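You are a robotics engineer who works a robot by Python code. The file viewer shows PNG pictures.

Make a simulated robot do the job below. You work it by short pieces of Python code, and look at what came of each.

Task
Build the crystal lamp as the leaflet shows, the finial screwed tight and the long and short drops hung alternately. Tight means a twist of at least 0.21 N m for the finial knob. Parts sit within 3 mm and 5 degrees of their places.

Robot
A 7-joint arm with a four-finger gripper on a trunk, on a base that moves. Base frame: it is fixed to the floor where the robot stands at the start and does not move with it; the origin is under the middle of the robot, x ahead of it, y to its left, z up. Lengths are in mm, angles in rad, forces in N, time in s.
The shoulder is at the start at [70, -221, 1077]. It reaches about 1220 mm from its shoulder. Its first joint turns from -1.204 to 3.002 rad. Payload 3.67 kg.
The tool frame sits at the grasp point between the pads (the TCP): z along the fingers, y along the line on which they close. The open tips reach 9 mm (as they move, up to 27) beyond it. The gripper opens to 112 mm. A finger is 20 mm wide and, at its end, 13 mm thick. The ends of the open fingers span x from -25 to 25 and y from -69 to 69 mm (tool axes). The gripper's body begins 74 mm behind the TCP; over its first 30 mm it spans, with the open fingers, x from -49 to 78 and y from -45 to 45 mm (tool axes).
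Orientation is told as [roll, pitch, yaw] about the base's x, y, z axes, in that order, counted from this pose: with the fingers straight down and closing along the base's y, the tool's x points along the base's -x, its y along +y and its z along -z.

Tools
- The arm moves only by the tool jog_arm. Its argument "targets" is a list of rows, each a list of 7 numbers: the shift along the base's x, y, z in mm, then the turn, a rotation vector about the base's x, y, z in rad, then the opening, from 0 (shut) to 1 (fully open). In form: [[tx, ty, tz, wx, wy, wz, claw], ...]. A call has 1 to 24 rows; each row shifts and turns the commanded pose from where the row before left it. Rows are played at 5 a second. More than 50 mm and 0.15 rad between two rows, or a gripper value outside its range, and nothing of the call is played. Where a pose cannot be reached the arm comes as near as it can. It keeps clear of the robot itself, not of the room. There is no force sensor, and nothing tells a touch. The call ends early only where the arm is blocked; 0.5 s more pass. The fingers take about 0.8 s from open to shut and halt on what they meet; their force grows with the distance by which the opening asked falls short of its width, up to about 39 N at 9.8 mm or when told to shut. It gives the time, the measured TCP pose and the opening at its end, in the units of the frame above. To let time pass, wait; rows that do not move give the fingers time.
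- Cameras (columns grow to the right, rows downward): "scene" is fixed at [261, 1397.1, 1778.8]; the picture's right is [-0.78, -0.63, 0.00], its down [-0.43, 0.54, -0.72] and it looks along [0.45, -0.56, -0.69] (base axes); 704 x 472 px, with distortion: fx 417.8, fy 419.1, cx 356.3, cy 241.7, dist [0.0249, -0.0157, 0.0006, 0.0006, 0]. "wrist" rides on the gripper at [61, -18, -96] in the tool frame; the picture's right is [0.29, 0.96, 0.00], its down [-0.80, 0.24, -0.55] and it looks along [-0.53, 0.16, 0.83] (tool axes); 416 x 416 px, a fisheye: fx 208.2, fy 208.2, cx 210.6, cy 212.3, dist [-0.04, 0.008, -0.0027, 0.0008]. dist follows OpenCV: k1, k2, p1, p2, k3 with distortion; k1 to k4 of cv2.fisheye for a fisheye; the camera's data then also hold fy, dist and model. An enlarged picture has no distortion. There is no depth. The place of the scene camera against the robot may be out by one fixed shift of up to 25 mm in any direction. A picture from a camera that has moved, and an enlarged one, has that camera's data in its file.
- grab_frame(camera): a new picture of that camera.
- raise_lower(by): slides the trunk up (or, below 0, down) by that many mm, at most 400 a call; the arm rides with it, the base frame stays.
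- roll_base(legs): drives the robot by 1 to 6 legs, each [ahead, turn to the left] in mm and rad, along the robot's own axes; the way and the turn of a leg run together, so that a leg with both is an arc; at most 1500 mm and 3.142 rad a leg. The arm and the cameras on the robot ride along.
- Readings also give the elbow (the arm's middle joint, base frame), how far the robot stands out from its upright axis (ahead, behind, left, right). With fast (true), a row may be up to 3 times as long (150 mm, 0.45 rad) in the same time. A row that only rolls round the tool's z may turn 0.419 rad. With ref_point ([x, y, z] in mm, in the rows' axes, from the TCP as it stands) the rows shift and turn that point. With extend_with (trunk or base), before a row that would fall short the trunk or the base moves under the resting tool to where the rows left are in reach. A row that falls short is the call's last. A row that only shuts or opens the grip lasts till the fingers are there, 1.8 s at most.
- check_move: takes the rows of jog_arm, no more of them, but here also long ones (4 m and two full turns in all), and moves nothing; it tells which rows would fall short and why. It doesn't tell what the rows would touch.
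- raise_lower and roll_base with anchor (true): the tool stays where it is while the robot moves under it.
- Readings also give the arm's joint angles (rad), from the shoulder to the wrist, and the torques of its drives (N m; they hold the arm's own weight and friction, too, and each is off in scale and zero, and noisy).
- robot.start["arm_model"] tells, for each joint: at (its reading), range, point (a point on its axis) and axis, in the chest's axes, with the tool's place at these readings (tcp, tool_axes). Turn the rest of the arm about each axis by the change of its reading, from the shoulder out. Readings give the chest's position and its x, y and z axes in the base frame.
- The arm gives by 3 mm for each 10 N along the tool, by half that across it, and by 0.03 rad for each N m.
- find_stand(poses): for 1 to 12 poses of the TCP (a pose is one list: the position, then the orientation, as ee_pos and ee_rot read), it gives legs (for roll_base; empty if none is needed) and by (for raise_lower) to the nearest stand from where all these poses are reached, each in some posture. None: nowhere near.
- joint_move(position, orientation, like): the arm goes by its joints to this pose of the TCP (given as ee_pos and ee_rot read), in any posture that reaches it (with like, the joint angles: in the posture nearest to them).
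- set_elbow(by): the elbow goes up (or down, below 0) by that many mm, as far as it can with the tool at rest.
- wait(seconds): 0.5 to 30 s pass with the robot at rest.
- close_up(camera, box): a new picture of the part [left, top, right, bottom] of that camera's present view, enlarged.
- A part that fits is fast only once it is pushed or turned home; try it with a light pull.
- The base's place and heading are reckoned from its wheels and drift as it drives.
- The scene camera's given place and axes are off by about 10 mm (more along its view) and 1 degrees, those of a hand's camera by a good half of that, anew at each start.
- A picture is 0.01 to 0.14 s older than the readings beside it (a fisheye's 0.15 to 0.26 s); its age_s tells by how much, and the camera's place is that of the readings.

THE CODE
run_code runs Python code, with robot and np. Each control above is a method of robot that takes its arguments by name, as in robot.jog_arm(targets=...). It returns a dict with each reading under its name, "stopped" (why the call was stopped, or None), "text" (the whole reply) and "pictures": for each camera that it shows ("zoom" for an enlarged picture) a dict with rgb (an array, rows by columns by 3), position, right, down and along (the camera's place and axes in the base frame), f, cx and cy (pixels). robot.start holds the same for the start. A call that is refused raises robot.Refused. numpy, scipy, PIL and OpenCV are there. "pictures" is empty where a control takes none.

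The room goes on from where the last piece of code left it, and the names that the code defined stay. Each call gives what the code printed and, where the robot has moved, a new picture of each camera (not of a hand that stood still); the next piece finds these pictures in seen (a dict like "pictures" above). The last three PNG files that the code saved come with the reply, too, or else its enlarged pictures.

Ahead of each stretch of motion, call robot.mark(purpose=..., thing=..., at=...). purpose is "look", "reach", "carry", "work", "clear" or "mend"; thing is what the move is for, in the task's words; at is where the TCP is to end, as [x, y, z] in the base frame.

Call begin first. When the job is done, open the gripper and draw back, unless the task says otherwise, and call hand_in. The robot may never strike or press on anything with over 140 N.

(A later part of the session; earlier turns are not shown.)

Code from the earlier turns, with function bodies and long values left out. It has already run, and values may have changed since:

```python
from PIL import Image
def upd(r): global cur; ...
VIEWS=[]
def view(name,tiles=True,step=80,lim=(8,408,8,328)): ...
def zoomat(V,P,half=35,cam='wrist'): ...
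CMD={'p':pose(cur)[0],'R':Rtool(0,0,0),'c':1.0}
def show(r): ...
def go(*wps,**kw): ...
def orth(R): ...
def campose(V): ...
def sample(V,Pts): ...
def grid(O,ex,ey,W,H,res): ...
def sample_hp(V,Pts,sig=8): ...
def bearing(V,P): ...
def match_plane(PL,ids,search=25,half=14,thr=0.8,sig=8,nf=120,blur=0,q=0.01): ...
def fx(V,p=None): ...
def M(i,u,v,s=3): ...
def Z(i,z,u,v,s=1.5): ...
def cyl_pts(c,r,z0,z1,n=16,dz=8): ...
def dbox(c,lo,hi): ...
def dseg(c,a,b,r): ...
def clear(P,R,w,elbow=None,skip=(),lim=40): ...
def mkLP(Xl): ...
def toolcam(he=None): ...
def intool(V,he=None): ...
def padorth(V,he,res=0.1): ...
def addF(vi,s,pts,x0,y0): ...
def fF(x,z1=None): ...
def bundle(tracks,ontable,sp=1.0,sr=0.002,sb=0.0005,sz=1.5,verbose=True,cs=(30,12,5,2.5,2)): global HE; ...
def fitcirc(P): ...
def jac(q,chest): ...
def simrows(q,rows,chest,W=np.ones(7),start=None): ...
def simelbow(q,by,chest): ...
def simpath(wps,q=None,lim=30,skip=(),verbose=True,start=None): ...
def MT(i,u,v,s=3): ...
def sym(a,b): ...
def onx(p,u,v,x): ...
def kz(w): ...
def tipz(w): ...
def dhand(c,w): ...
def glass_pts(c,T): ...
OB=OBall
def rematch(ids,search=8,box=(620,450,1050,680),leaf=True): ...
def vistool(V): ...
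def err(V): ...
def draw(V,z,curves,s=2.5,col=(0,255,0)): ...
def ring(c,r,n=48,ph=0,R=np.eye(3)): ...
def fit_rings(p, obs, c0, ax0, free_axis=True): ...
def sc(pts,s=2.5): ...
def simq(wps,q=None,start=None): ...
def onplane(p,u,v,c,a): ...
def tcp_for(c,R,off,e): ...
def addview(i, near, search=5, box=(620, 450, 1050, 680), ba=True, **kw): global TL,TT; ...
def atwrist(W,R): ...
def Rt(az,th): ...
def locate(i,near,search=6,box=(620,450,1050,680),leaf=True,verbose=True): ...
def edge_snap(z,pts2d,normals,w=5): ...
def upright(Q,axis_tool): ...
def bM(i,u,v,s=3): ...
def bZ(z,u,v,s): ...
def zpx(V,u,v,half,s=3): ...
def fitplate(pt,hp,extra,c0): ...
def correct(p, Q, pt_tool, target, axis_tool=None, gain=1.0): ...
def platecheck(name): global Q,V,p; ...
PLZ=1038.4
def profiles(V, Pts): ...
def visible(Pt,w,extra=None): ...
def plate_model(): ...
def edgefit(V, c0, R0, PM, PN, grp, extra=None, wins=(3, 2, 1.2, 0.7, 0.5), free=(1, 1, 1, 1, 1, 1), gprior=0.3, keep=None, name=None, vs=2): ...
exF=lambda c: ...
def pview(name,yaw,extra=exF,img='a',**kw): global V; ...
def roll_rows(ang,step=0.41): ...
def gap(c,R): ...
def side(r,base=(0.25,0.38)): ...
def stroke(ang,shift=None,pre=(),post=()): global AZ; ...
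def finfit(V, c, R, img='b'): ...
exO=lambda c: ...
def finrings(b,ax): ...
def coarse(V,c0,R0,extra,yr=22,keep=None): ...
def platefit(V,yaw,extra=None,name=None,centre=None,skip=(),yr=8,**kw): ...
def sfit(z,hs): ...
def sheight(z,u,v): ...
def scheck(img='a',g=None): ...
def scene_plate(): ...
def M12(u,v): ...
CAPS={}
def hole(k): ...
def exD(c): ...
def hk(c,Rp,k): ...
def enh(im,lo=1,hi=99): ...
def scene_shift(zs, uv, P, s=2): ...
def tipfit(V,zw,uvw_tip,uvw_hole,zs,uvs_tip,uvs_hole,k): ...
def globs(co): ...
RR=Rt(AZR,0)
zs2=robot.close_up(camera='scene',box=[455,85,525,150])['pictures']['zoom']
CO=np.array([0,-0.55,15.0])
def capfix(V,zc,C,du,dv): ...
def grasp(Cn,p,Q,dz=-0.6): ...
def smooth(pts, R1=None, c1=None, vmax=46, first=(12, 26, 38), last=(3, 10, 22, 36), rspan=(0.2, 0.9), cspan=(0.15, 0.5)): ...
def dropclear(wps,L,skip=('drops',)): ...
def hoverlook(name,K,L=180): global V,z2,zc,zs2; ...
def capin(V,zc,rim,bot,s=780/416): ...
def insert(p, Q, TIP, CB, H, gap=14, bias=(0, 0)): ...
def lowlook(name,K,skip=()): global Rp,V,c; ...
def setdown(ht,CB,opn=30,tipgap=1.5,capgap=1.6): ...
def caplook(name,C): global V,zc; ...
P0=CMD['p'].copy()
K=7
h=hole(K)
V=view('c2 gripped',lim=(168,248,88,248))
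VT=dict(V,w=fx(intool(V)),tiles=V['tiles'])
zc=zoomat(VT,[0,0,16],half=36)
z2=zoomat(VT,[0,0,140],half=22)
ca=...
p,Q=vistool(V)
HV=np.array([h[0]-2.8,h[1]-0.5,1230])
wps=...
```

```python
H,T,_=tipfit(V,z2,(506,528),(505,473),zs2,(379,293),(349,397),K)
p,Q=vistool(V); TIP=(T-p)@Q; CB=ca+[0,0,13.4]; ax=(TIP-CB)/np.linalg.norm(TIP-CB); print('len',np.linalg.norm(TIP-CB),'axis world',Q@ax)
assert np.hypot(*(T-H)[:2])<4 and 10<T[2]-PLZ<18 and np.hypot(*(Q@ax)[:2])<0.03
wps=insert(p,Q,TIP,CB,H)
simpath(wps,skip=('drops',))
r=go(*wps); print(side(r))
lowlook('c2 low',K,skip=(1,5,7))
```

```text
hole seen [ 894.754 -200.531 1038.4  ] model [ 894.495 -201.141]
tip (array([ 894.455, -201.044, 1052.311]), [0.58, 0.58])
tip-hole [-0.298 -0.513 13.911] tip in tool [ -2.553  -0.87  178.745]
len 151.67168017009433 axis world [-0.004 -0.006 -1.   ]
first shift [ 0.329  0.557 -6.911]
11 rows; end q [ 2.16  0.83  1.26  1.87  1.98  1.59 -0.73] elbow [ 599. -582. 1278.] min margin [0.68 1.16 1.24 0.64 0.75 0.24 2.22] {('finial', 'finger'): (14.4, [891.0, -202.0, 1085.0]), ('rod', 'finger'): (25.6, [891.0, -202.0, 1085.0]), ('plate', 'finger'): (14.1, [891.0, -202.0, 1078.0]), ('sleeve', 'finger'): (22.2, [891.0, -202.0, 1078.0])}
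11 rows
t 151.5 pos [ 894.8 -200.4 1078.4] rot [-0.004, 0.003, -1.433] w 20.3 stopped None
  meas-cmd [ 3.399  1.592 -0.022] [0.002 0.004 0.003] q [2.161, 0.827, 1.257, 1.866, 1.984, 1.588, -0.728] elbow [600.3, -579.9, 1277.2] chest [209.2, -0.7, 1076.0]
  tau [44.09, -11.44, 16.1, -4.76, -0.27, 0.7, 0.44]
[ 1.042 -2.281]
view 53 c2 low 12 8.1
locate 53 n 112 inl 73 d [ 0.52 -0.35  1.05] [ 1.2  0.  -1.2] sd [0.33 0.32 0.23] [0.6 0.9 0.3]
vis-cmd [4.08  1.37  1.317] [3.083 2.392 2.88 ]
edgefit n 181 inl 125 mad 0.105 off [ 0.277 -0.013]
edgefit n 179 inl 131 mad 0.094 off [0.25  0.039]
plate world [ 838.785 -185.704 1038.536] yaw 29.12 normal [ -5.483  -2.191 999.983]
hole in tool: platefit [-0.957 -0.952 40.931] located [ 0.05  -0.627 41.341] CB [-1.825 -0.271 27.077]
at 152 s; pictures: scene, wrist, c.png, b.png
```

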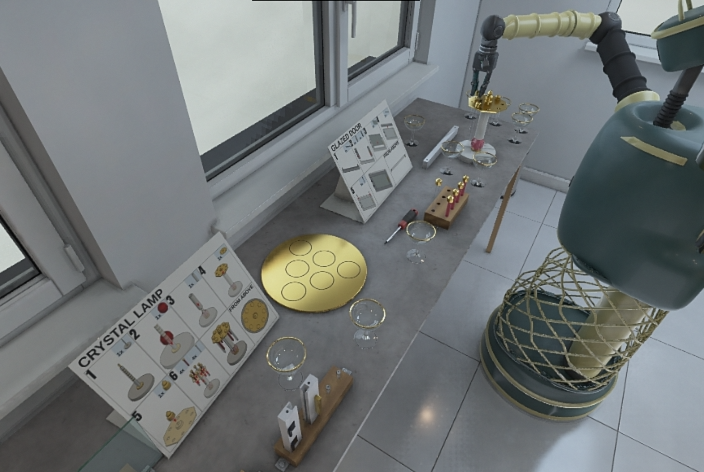

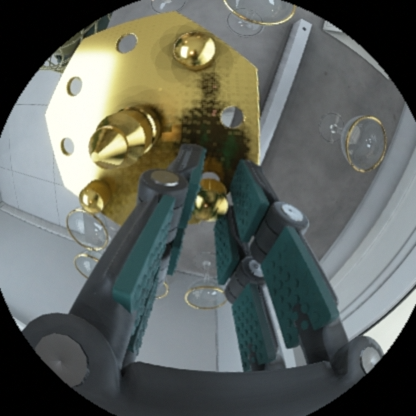

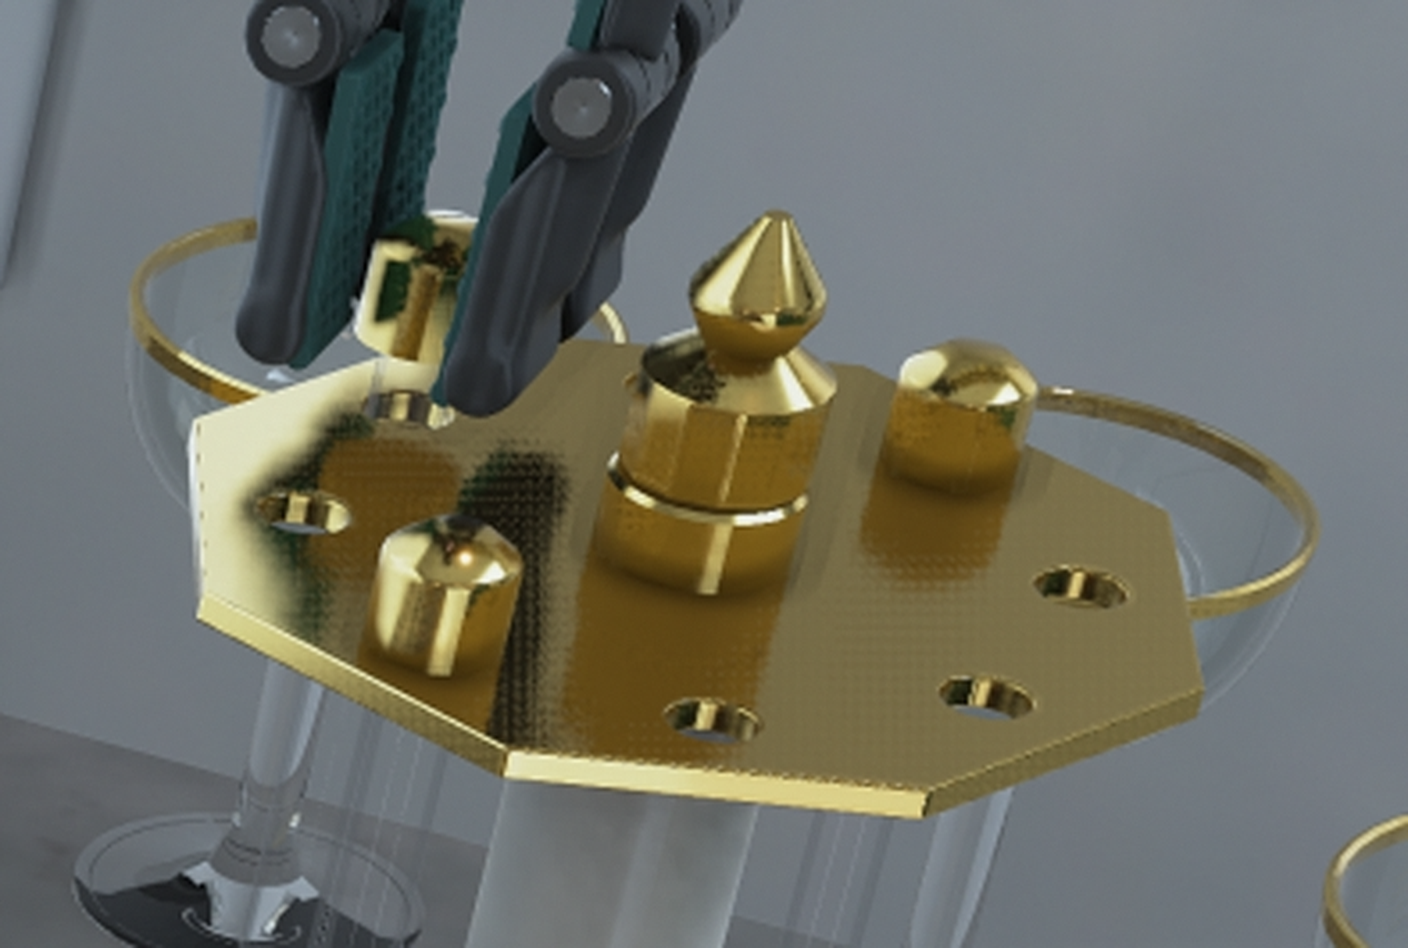

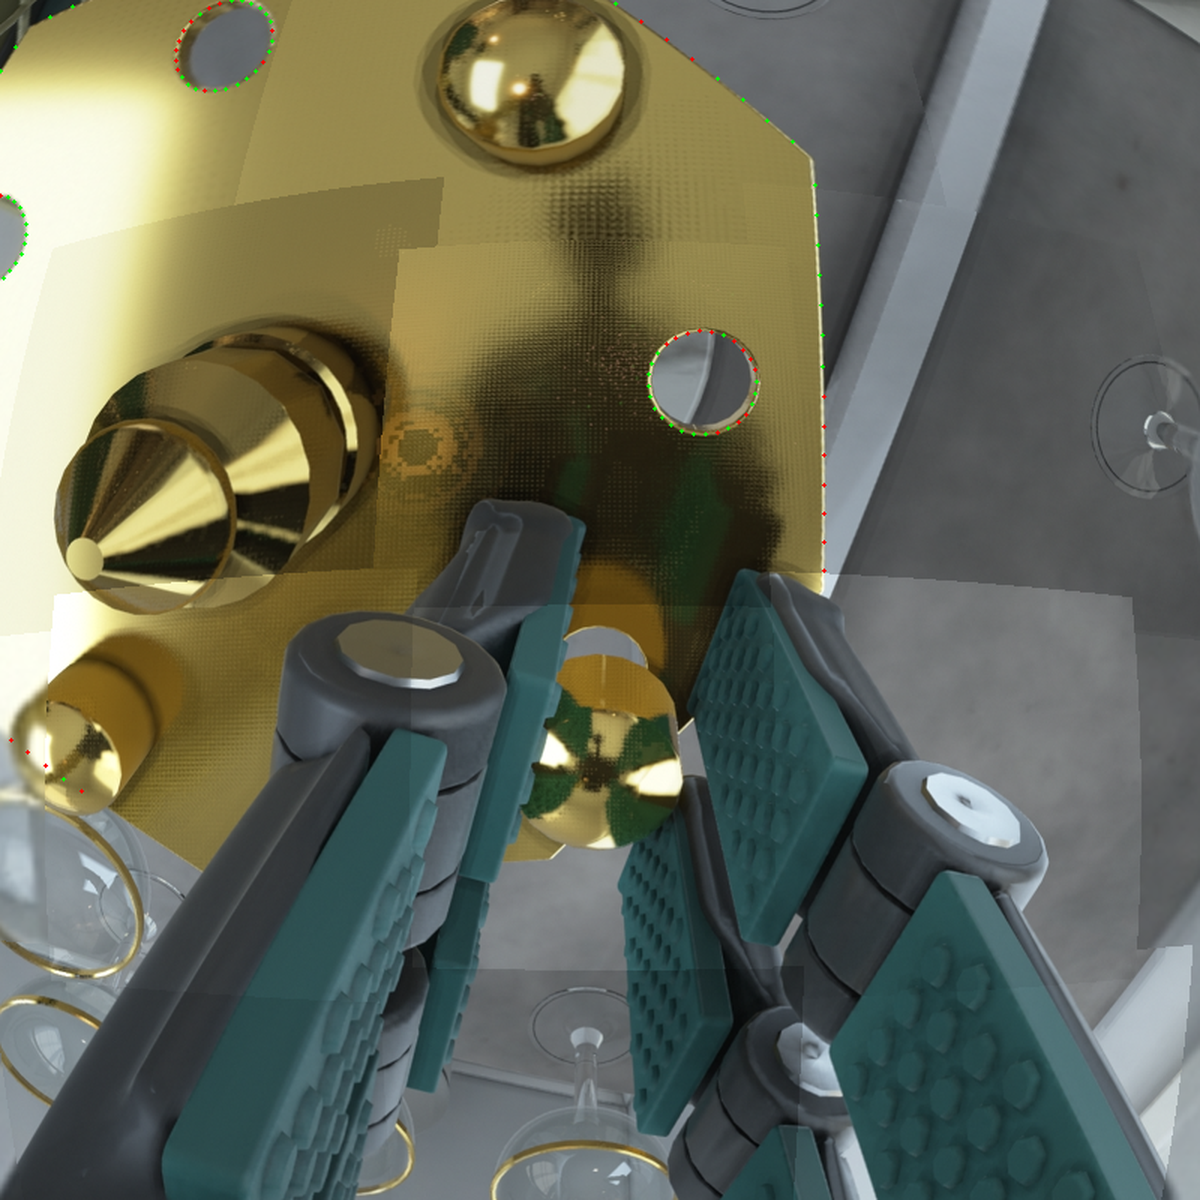

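```python
def setdown(ht,CB,thing,opn=30,tipgap=1.5,capgap=1.6):
    p,Q=vistool(V); dz=min(ht[2]-26.7-tipgap,ht[2]-CB[2]-capgap); d=Q@np.array([ht[0]-CB[0],ht[1]-CB[1],0])*0.8; d[2]=-dz; print('down',d)
    G=CMD['p']+d
    go((G-d*[0.3,0.3,0.45],None),(G-d*[0,0,0.1],None),(G,None))
    robot.mark(purpose='clear',thing=thing,at=[float(x) for x in G])
    return go((None,None,22/112),(None,None,opn/112))
r=setdown(np.array([-0.7,-0.85,41.1]),CB,'long drop')
OB['hung7']=cyl_pts(hole(7),10.5,1038,1059)
P0=CMD['p'].copy(); C=CAPS['c3'].copy(); C[2]=970.0; HV=np.array([C[0]-2.2,C[1]-1.0,1026])
wps=smooth([P0+[0,0,20],P0+[1,3,42],[893,-175,1128],[884,-115,1139],[858,-10,1136],[812,140,1108],[768,268,1062],HV+[2,-7,12],HV],R1=RR,c1=36/112,cspan=(0.15,0.4),first=(12,24,36))
simpath(wps)
robot.mark(purpose='reach',thing='long drop',at=[float(C[0]),float(C[1]),985.])
r=go(*wps)
caplook('c3 hover',C)
```

```text
down [ -0.582   0.828 -12.423]
3 rows
t 152.2 pos [ 894.7 -200.  1068.6] rot [0.002, 0.001, -1.435] w 20.3 stopped None
  meas-cmd [3.88  1.164 2.602] [ 0.001 -0.002  0.001] q [2.152, 0.829, 1.25, 1.878, 1.97, 1.573, -0.721] elbow [600.3, -579.6, 1272.1] chest [209.1, -0.7, 1076.1]
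  tau [41.46, -12.89, 14.06, -2.48, 0.5, 0.72, 0.48]
2 rows
t 153.1 pos [ 893.5 -201.5 1065.8] rot [0.004, -0.001, -1.435] w 29.9 stopped None
  meas-cmd [ 2.68  -0.336 -0.198] [-0.    -0.004  0.001] q [2.152, 0.831, 1.248, 1.88, 1.969, 1.571, -0.719] elbow [599.0, -583.7, 1273.8] chest [209.2, -0.9, 1076.0]
  tau [43.65, -13.19, 16.03, -3.82, 0.22, 0.43, 0.5]
19 rows; end q [ 2.13 -0.06  1.37  1.64  2.13  1.33 -0.13] elbow [ 721. -157. 1344.] min margin [0.76 0.34 1.19 0.64 0.71 0.37 2.27] {('rod', 'finger'): (17.1, [891.0, -201.0, 1078.0]), ('sleeve', 'finger'): (18.6, [891.0, -201.0, 1078.0]), ('plate', 'finger'): (5.5, [891.0, -201.0, 1078.0]), ('finial', 'finger'): (5.9, [891.0, -201.0, 1078.0]), ('hung7', 'finger'): (0.9, [891.0, -201.0, 1078.0]), ('drops', 'finger'): (24.2, [750.0, 314.0, 1026.0])}
19 rows
t 157.2 pos [ 751.6  317.5 1026.3] rot [0.001, -0.003, -1.433] w 35.2 stopped None
  meas-cmd [1.522 3.535 0.3  ] [-0.003 -0.001  0.003] q [2.128, -0.059, 1.37, 1.641, 2.124, 1.332, -0.131] elbow [723.6, -156.6, 1342.9] chest [210.0, -0.6, 1076.2]
  tau [45.55, 11.31, 15.57, -6.67, 0.19, 0.34, 0.43]
view 54 c3 hover 9 7.0
at 157 s; pictures: scene, wrist, a.png, c.png
```

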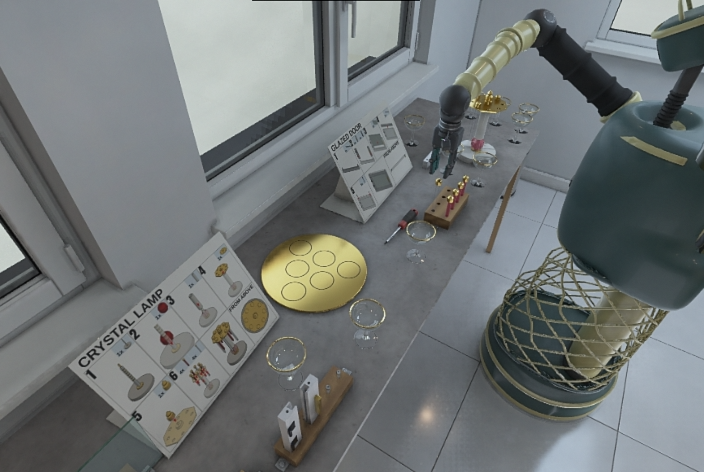

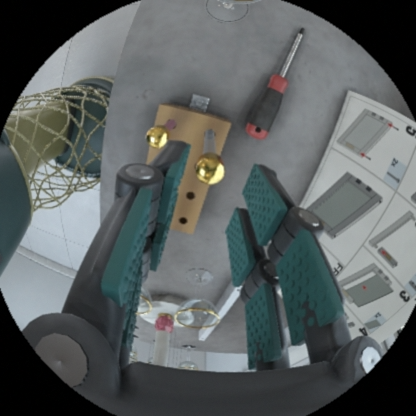

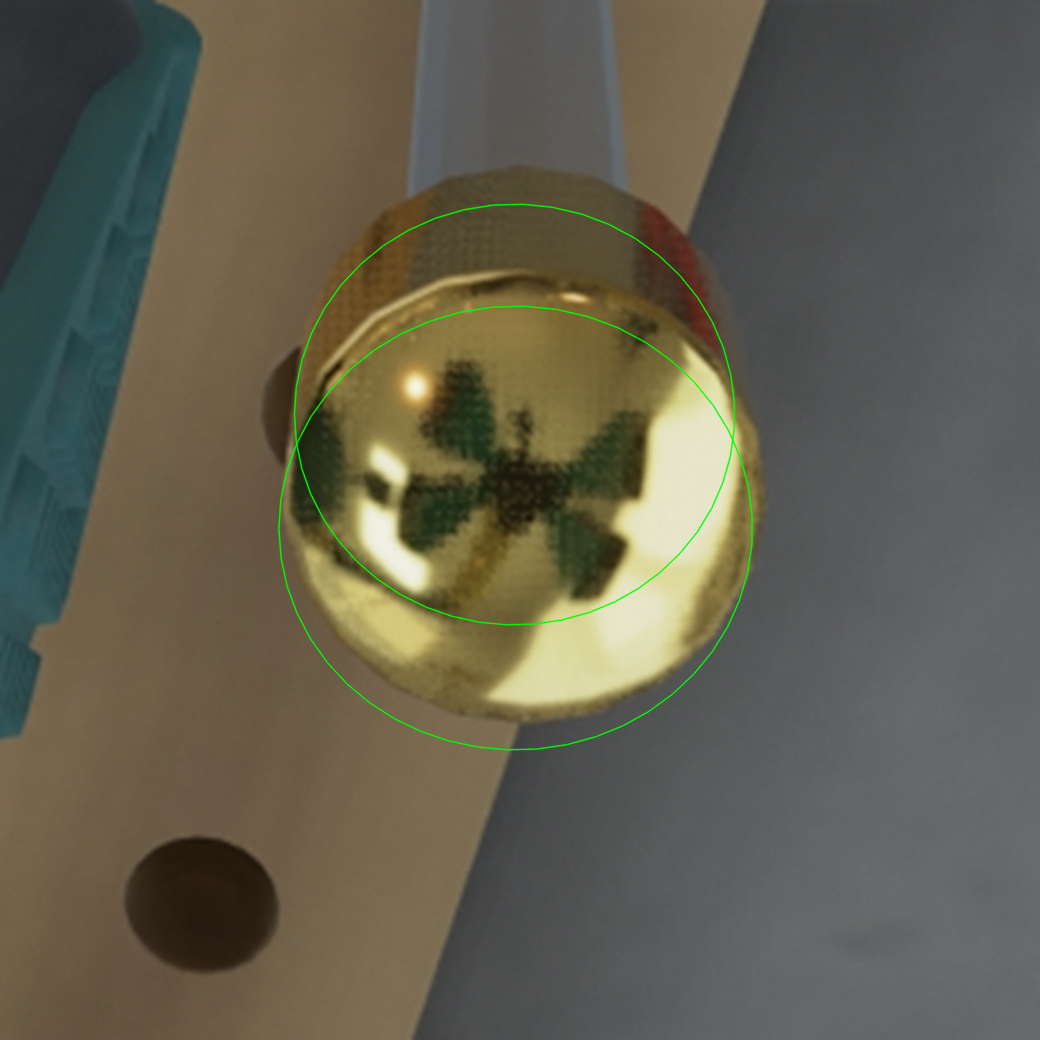

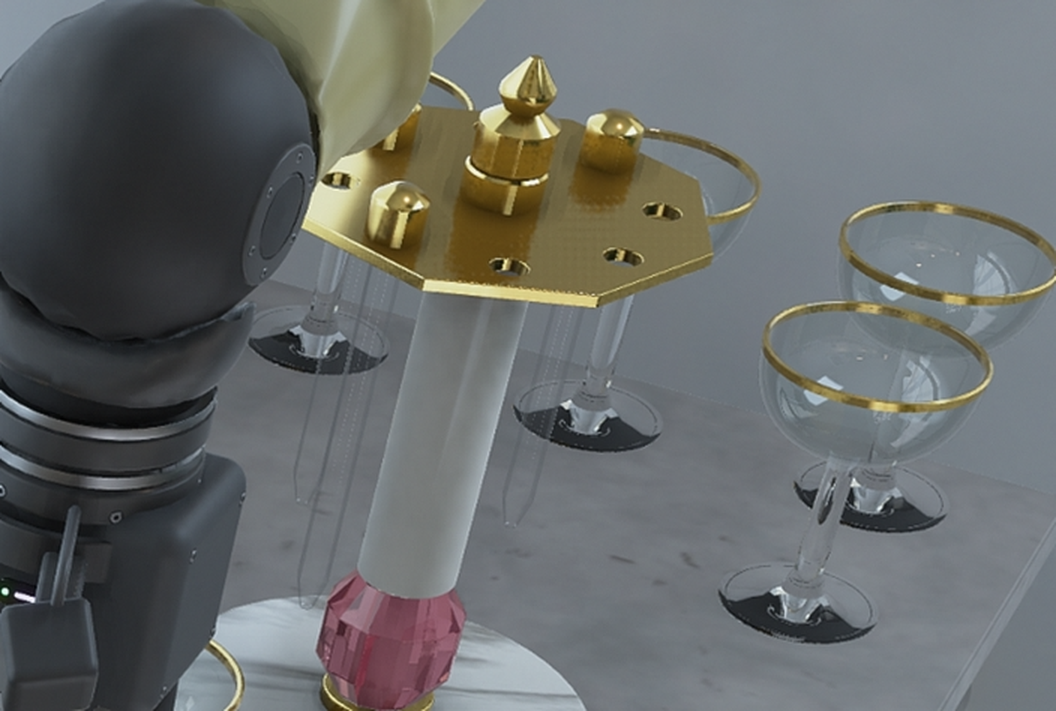

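```python
Cn,p,Q=capfix(V,zc,C,10,-32)
r=grasp(Cn+[0,-0.2,0],p,Q,dz=0.2)
P0=CMD['p'].copy(); K=3; h=hole(K); HV=np.array([h[0]-3.3,h[1]-1.5,1230])
wps=smooth([P0+[0,0,30],P0+[0,0,62],P0+[3,-38,132],[761,160,1192],[769,30,1232],[775,-80,1244],HV+[-1,22,8],HV],R1=RR)
simpath(wps,skip=('drops',)); dropclear(wps,181)
```

```text
cap [752.058 316.483 970.   ] in tool [ 0.119 -0.15  57.405]
vis-cmd [1.909 2.517 1.405] [-1.685 -4.092  3.141]
shift [  0.554  -0.099 -42.204]
7 rows
t 159.1 pos [752.9 314.7 985.4] rot [0.001, -0.003, -1.433] w 18.6 stopped None
  meas-cmd [2.268 0.833 1.604] [-0.003 -0.001  0.003] q [2.091, -0.068, 1.332, 1.667, 2.082, 1.283, -0.112] elbow [729.7, -149.5, 1326.3] chest [210.1, -0.9, 1076.2]
  tau [46.96, 9.95, 15.61, -6.26, 0.2, 0.32, 0.43]
19 rows; end q [ 2.3   0.83  1.46  1.93  2.19  1.79 -0.56] elbow [ 564. -581. 1326.] min margin [0.66 0.34 1.08 0.58 0.61 0.22 2.44] {}
drop clearance {'plate': (11.3, [782.0, -170.0, 1230.0]), 'finial': (38.6, [782.0, -170.0, 1230.0]), 'sleeve': (39.6, [782.0, -170.0, 1230.0])}
at 159 s; pictures: scene, wrist
```

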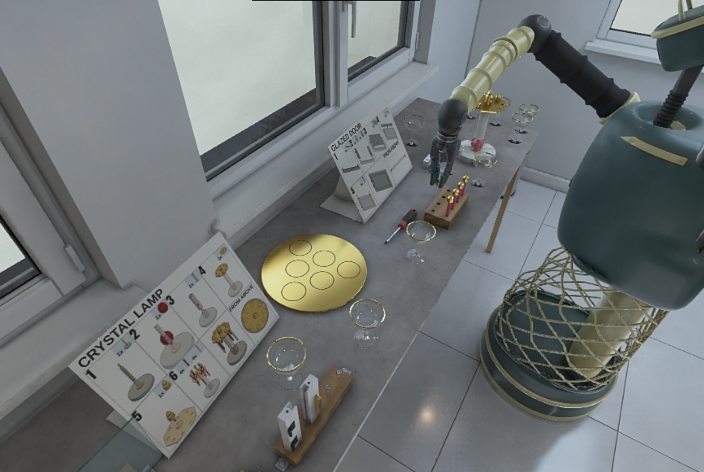

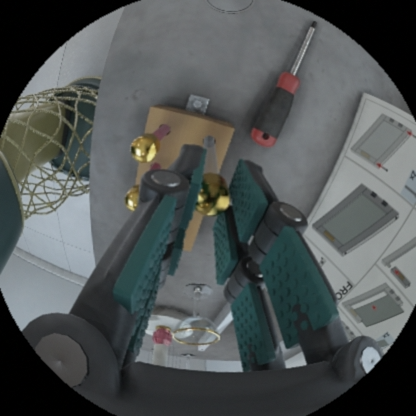

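```python
robot.mark(purpose='carry',thing='long drop',at=[float(h[0]),float(h[1]),1068.])
r=go(*wps)
hoverlook('c3 over hole',K)
```

```text
19 rows
t 163.0 pos [ 782.3 -170.3 1228.8] rot [0.001, -0.002, -1.433] w 18.6 stopped None
  meas-cmd [ 2.695  0.659 -1.2  ] [-0.002 -0.001  0.003] q [2.304, 0.829, 1.454, 1.936, 2.187, 1.787, -0.56] elbow [564.0, -578.7, 1327.8] chest [209.0, -1.7, 1077.3]
  tau [38.08, -15.4, 14.37, -7.05, 0.18, 0.48, 0.43]
view 55 c3 over hole 9 5.9
locate 55 n 212 inl 135 d [-0.73  2.51  0.27] [ 1.7 -1.5 -1.5] sd [0.28 0.27 0.2 ] [0.5 0.5 0.3]
vis-cmd [ 2.342  3.178 -0.058] [ 0.056 -3.406  1.999]
at 163 s; pictures: scene, wrist, a.png, b.png, c.png
```

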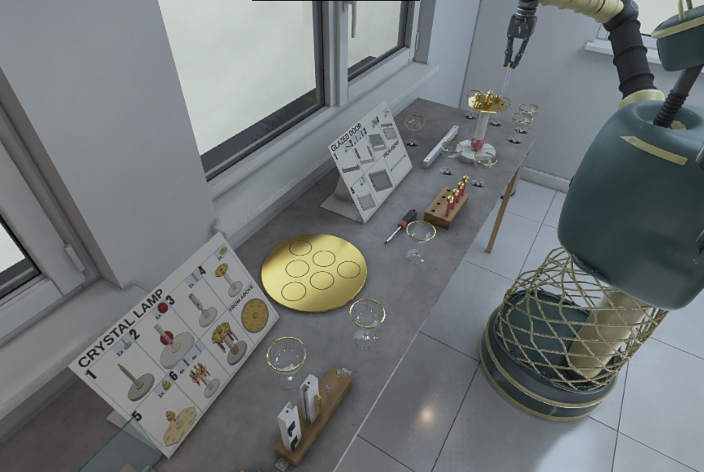

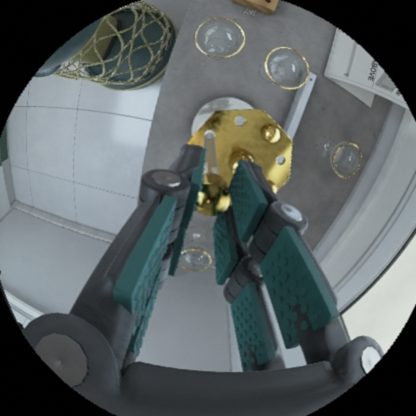

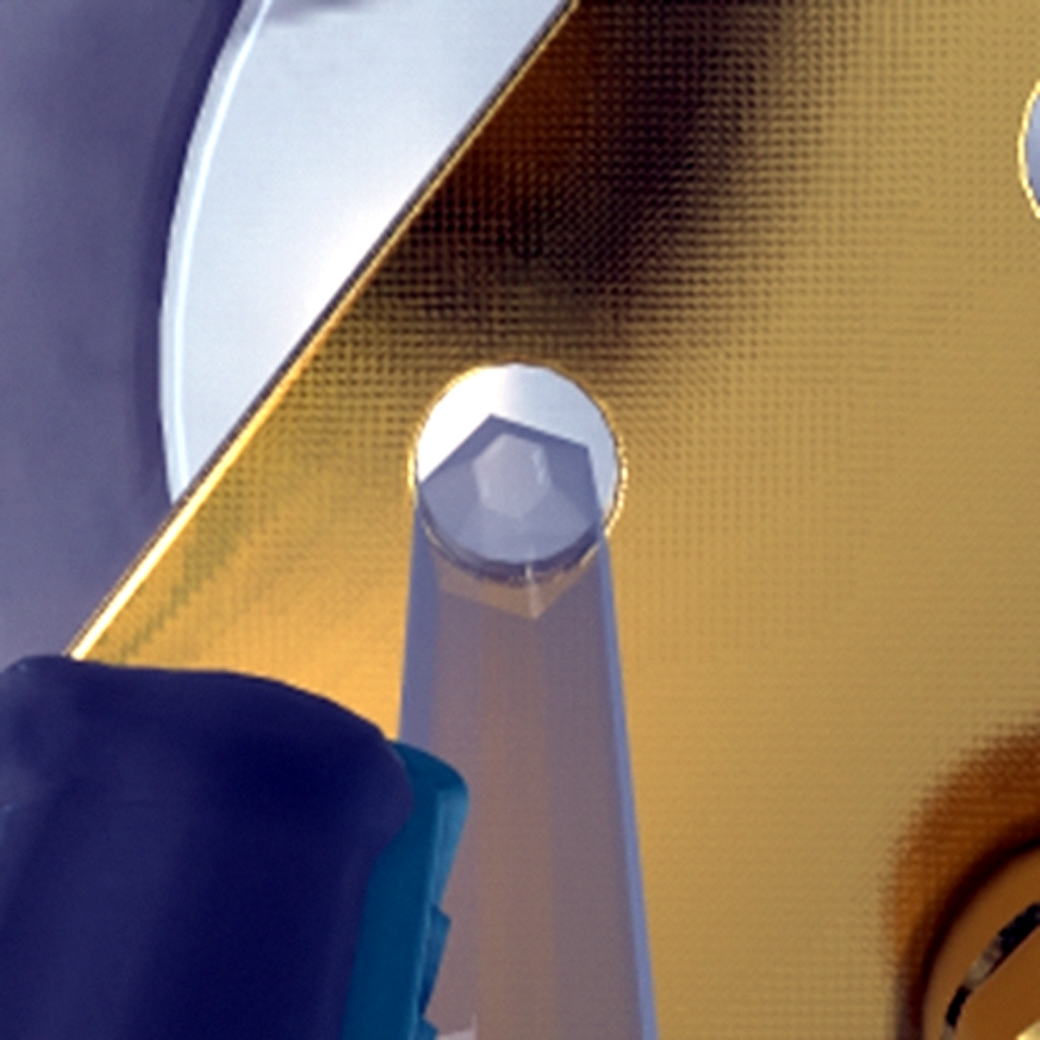

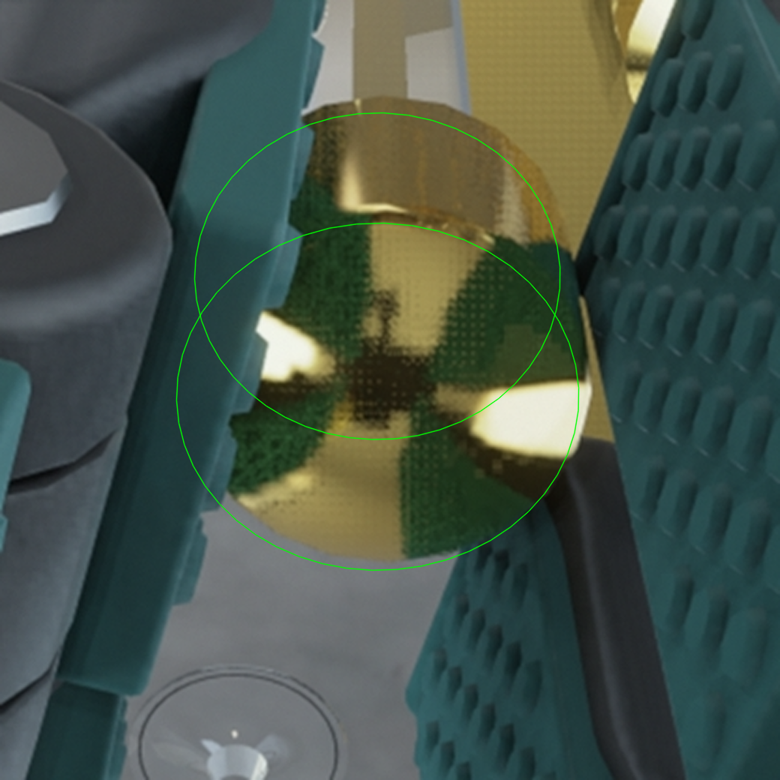

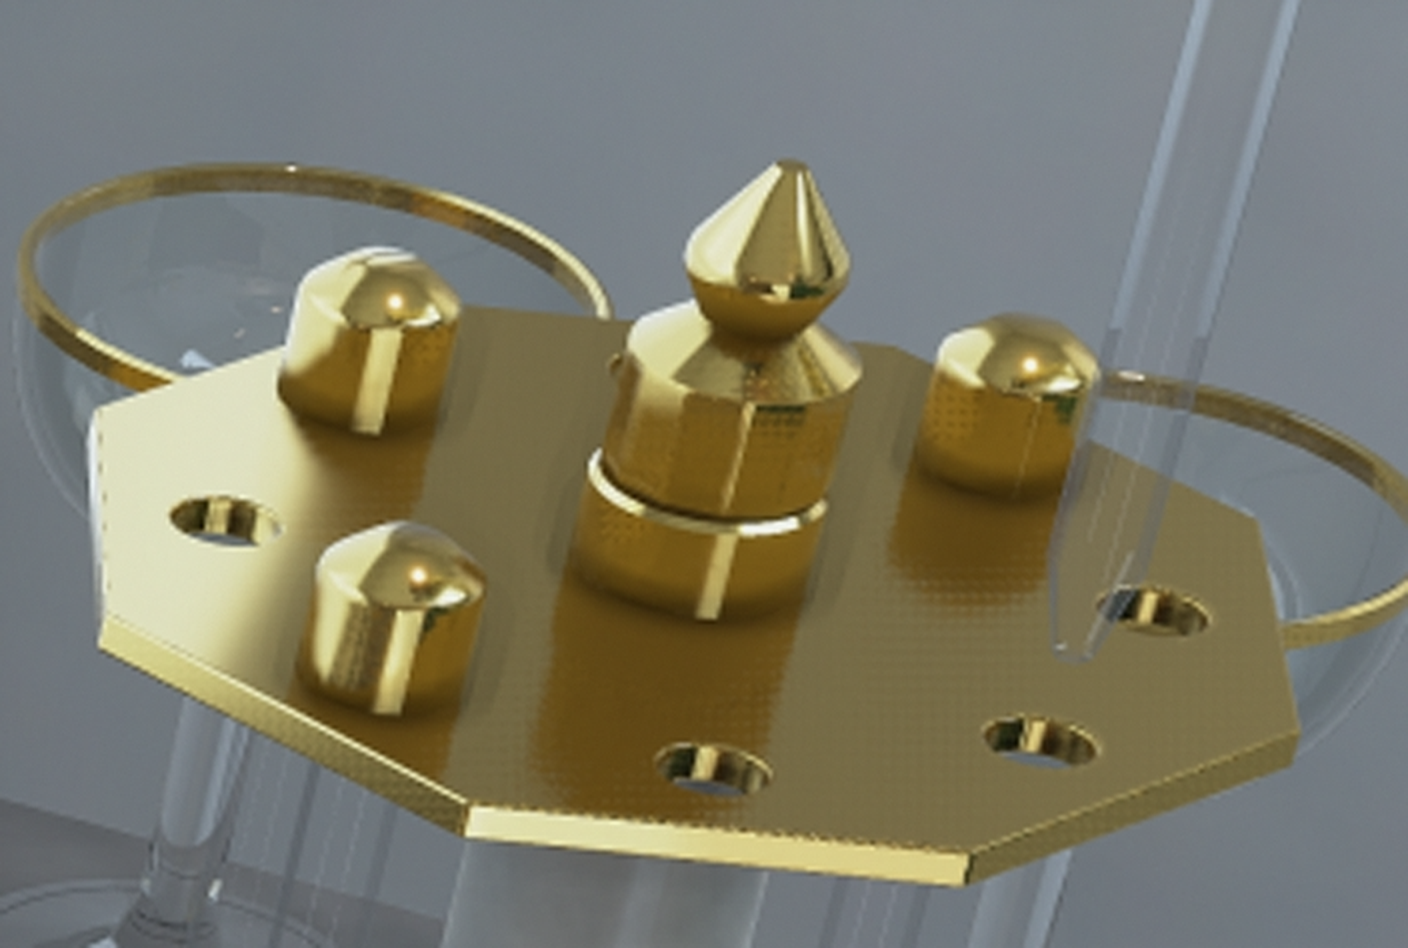

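```python
ca,cb=capin(V,zc,[(345,210),(400,210),(450,220),(591,385),(578,455),(548,500),(480,545),(410,560),(340,555),(280,532),(235,498)],[(330,104),(385,96),(440,103),(490,127),(535,166)])
H,T,_=tipfit(V,z2,(513,472),(518,473),zs2,(1074,651),(1042,740),K)
p,Q=vistool(V); TIP=(T-p)@Q; CB=(ca+cb)/2+[0,0,13.4]; ax=(TIP-CB)/np.linalg.norm(TIP-CB); print('len',np.linalg.norm(TIP-CB),'axis world',Q@ax)
assert np.hypot(*(T-H)[:2])<5 and 10<T[2]-PLZ<18 and np.hypot(*(Q@ax)[:2])<0.03
wps=insert(p,Q,TIP,CB,H)
simpath(wps,skip=('drops',))
r=go(*wps); print(side(r))
lowlook('c3 low',K,skip=(1,3,5,7))
```

```text
rim [ 1.357 -0.305 14.022] sd 0.12 if x=0 [ 0.     0.123 16.454]
hole seen [ 783.092 -169.31  1038.4  ] model [ 782.905 -169.459]
tip (array([ 781.307, -166.893, 1051.569]), [0.24, 0.24])
tip-hole [-1.785  2.417 13.169] tip in tool [  1.039  -1.117 178.37 ]
len 149.73621791317603 axis world [-0.004  0.002 -1.   ]
first shift [ 1.811 -2.427 -6.169]
11 rows; end q [ 2.17  0.9   1.36  2.12  2.02  1.61 -0.51] elbow [ 575. -607. 1269.] min margin [0.67 1.24 1.12 0.39 0.68 0.23 2.44] {('finial', 'finger'): (19.3, [781.0, -173.0, 1088.0]), ('rod', 'finger'): (29.1, [781.0, -173.0, 1088.0]), ('plate', 'finger'): (17.4, [781.0, -173.0, 1081.0]), ('sleeve', 'finger'): (26.7, [781.0, -173.0, 1081.0])}
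11 rows
t 165.4 pos [ 784.2 -172.5 1083.4] rot [0.001, -0.002, -1.433] w 18.4 stopped None
  meas-cmd [3.314 0.671 2.304] [-0.002 -0.001  0.003] q [2.173, 0.892, 1.36, 2.115, 2.023, 1.606, -0.515] elbow [577.4, -603.6, 1272.4] chest [209.2, -1.6, 1075.9]
  tau [39.08, -12.89, 15.36, -5.68, -0.11, 0.36, 0.44]
[ 1.405 -0.472]
view 56 c3 low 12 7.6
locate 56 n 98 inl 71 d [0.58 1.37 0.44] [-1.3  0.4 -0.6] sd [0.22 0.39 0.26] [1.  0.6 0.3]
vis-cmd [3.64  2.453 2.278] [-2.52  -0.646  2.258]
edgefit n 79 inl 56 mad 0.077 off [ 0.313 -0.509]
edgefit n 76 inl 59 mad 0.074 off [ 0.185 -0.233]
plate world [ 838.715 -185.083 1038.895] yaw 29.5 normal [ -2.006  -5.53  999.983]
hole in tool: platefit [ 1.473 -1.544 44.502] located [ 1.707 -1.243 44.969] CB [ 0.679 -0.091 28.638]
at 165 s; pictures: scene, wrist, c.png, b.png
```

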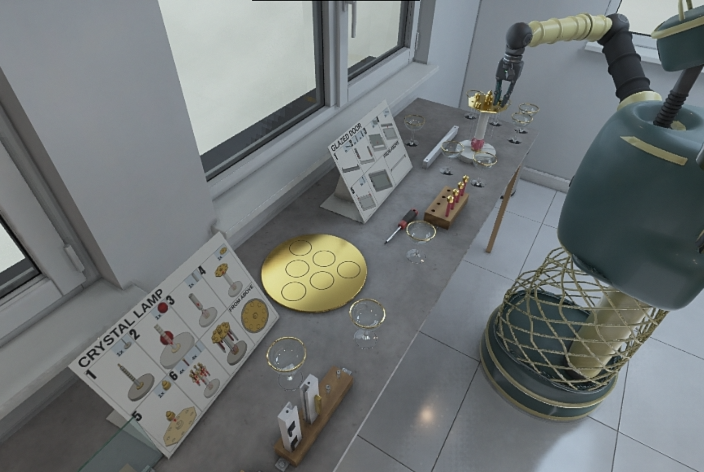

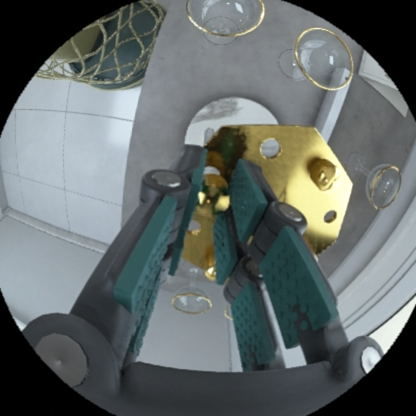

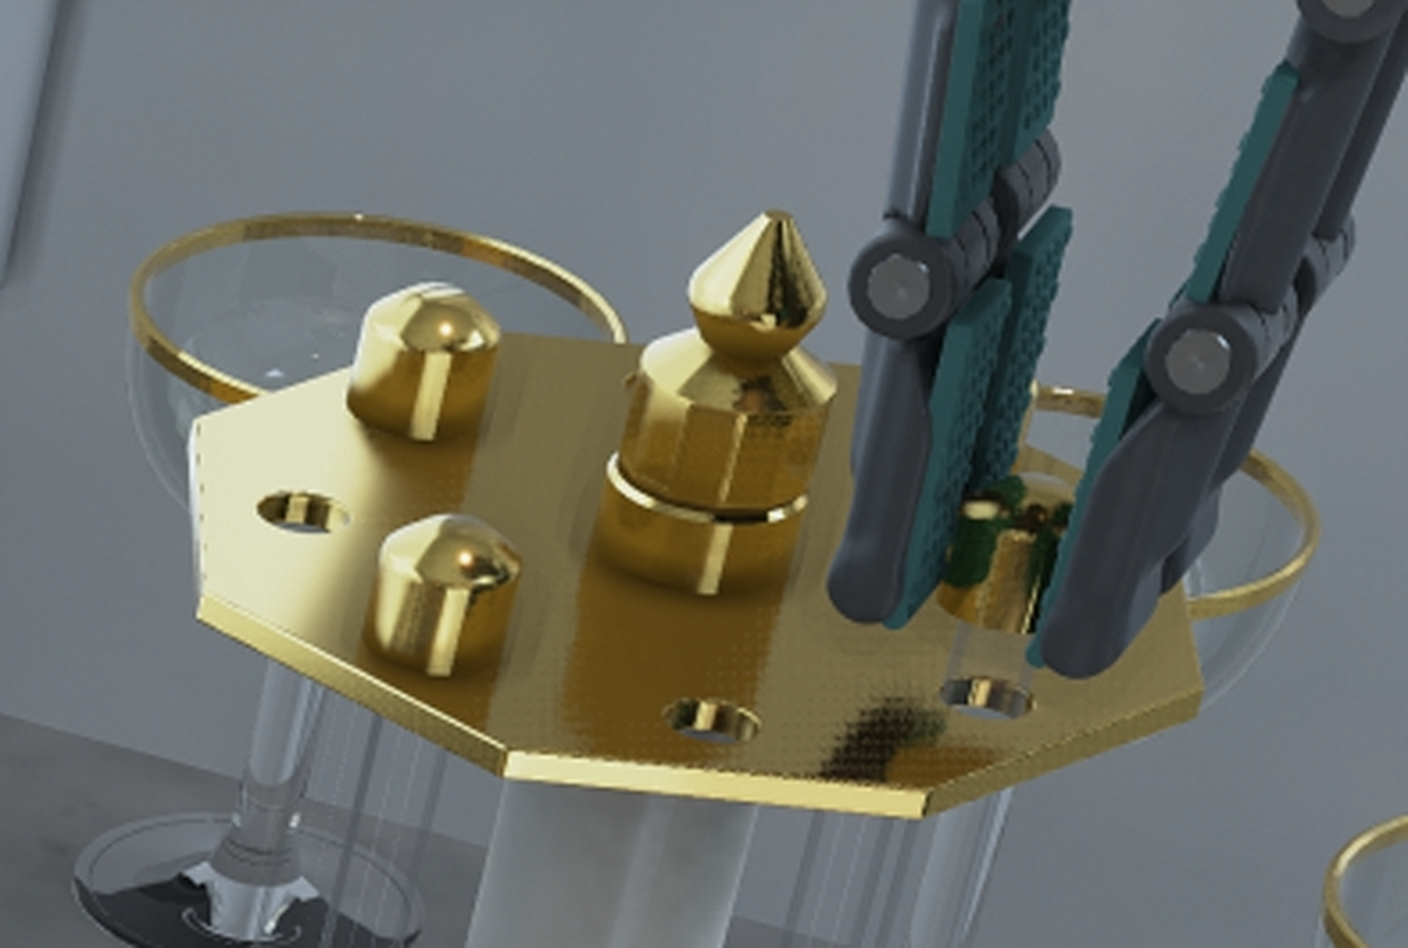

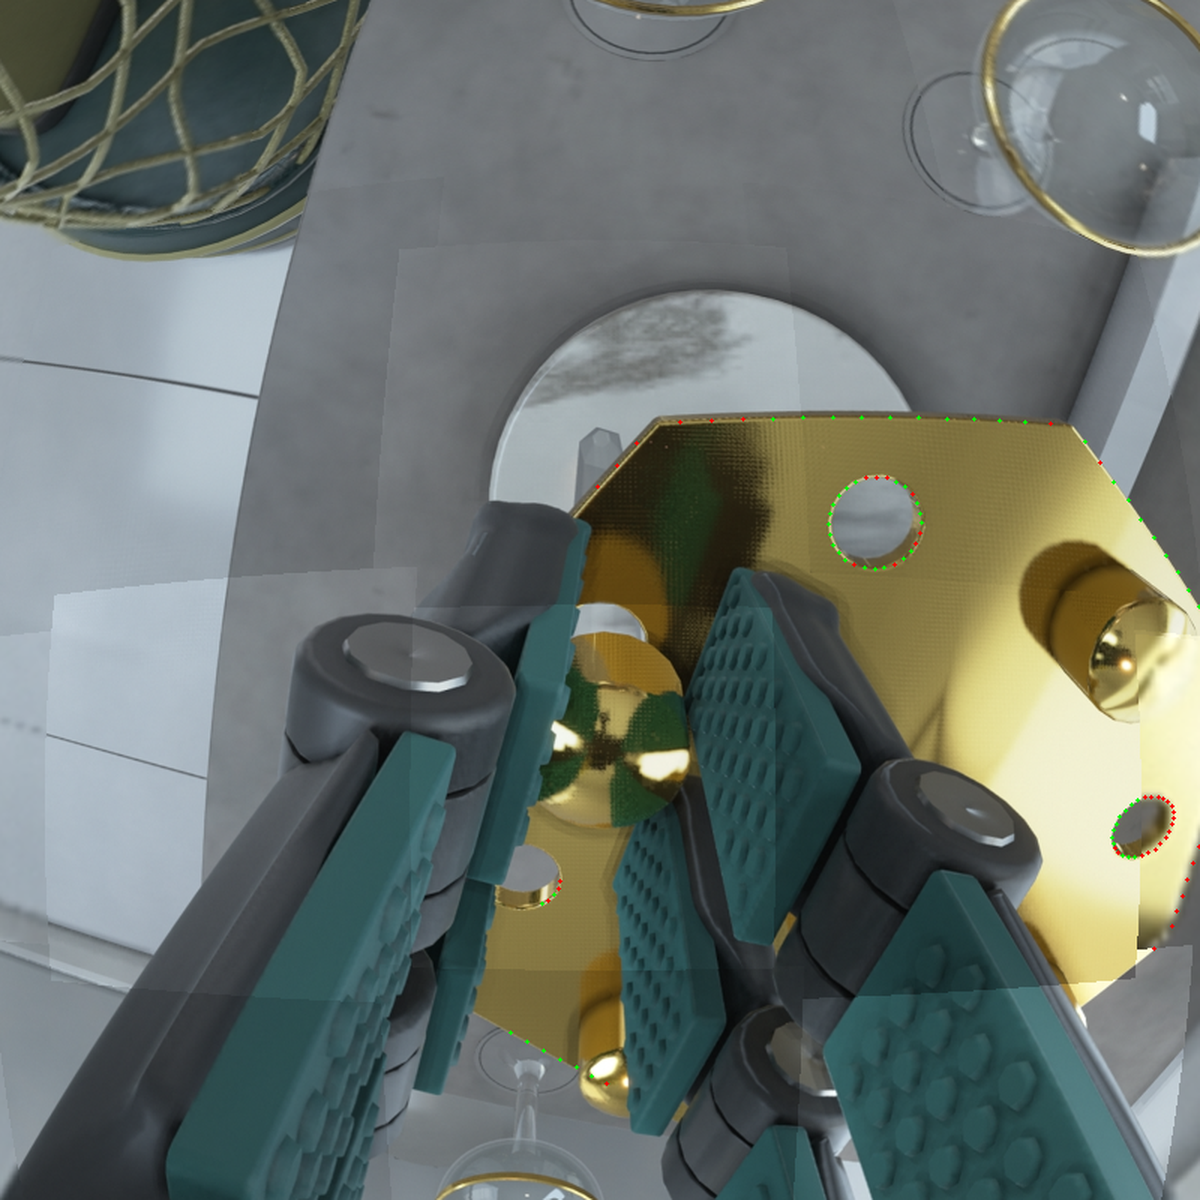

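```python
r=setdown(np.array([1.55,-1.4,44.7]),CB,'long drop')
OB['hung3']=cyl_pts(hole(3),10.5,1038,1059)
def rackob(names): OB['drops']=np.vstack([cyl_pts(CAPS[n][:2],10.5,905,927) for n in names]) if names else np.array([[0,0,-1000.]])
rackob(['r0','r1','r2','r3'])
P0=CMD['p'].copy(); C=CAPS['r0'].copy(); C[2]=919.6; HV=np.array([C[0]-2.2,C[1]-1.8,976])
wps=smooth([P0+[0,0,20],P0+[-1,4,38],[775,-135,1114],[764,-80,1112],[748,0,1090],[731,85,1048],[721,138,1008],HV+[1,-6,11],HV],R1=RR,c1=36/112,cspan=(0.2,0.5),first=(12,24,36))
simpath(wps)
robot.mark(purpose='reach',thing='short drop',at=[float(C[0]),float(C[1]),935.])
r=go(*wps)
caplook('r0 hover',C)
```

```text
down [ -1.133   0.548 -14.462]
3 rows
t 166.4 pos [ 783.5 -170.8 1068.1] rot [0.003, -0.003, -1.433] w 18.4 stopped None
  meas-cmd [3.746 1.823 1.466] [-0.003 -0.003  0.003] q [2.161, 0.897, 1.347, 2.133, 2.004, 1.588, -0.506] elbow [578.6, -604.2, 1268.1] chest [209.1, -1.4, 1076.0]
  tau [36.73, -13.88, 14.11, -4.39, 0.21, 0.53, 0.44]
2 rows
t 167.3 pos [ 782.8 -171.4 1067.6] rot [0.001, -0.002, -1.433] w 29.4 stopped None
  meas-cmd [3.046 1.223 0.966] [-0.002 -0.001  0.003] q [2.161, 0.897, 1.347, 2.135, 2.004, 1.588, -0.506] elbow [576.4, -605.2, 1268.1] chest [209.4, -1.6, 1075.9]
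  tau [38.98, -13.41, 15.42, -4.61, 0.22, 0.39, 0.41]
15 rows; end q [ 2.08  0.22  1.35  2.01  1.99  1.29 -0.03] elbow [ 734. -301. 1319.] min margin [0.76 0.62 1.16 0.39 0.75 0.38 2.49] {('rod', 'finger'): (22.2, [780.0, -173.0, 1079.0]), ('sleeve', 'finger'): (20.6, [780.0, -173.0, 1079.0]), ('plate', 'finger'): (12.1, [780.0, -173.0, 1079.0]), ('finial', 'finger'): (12.4, [780.0, -173.0, 1079.0]), ('hung3', 'finger'): (1.0, [780.0, -173.0, 1079.0]), ('drops', 'finger'): (23.1, [717.0, 164.0, 976.0])}
15 rows
t 170.4 pos [721.  164.9 976.8] rot [0.001, -0.003, -1.435] w 35.7 stopped None
  meas-cmd [4.024 0.644 0.8  ] [-0.003 -0.001  0.001] q [2.068, 0.223, 1.36, 2.009, 1.983, 1.299, -0.026] elbow [735.7, -300.4, 1315.4] chest [208.4, -1.5, 1076.5]
  tau [44.71, 3.2, 15.68, -4.28, 0.17, 0.35, 0.39]
view 57 r0 hover 9 5.6
at 170 s; pictures: scene, wrist, a.png, c.png
```

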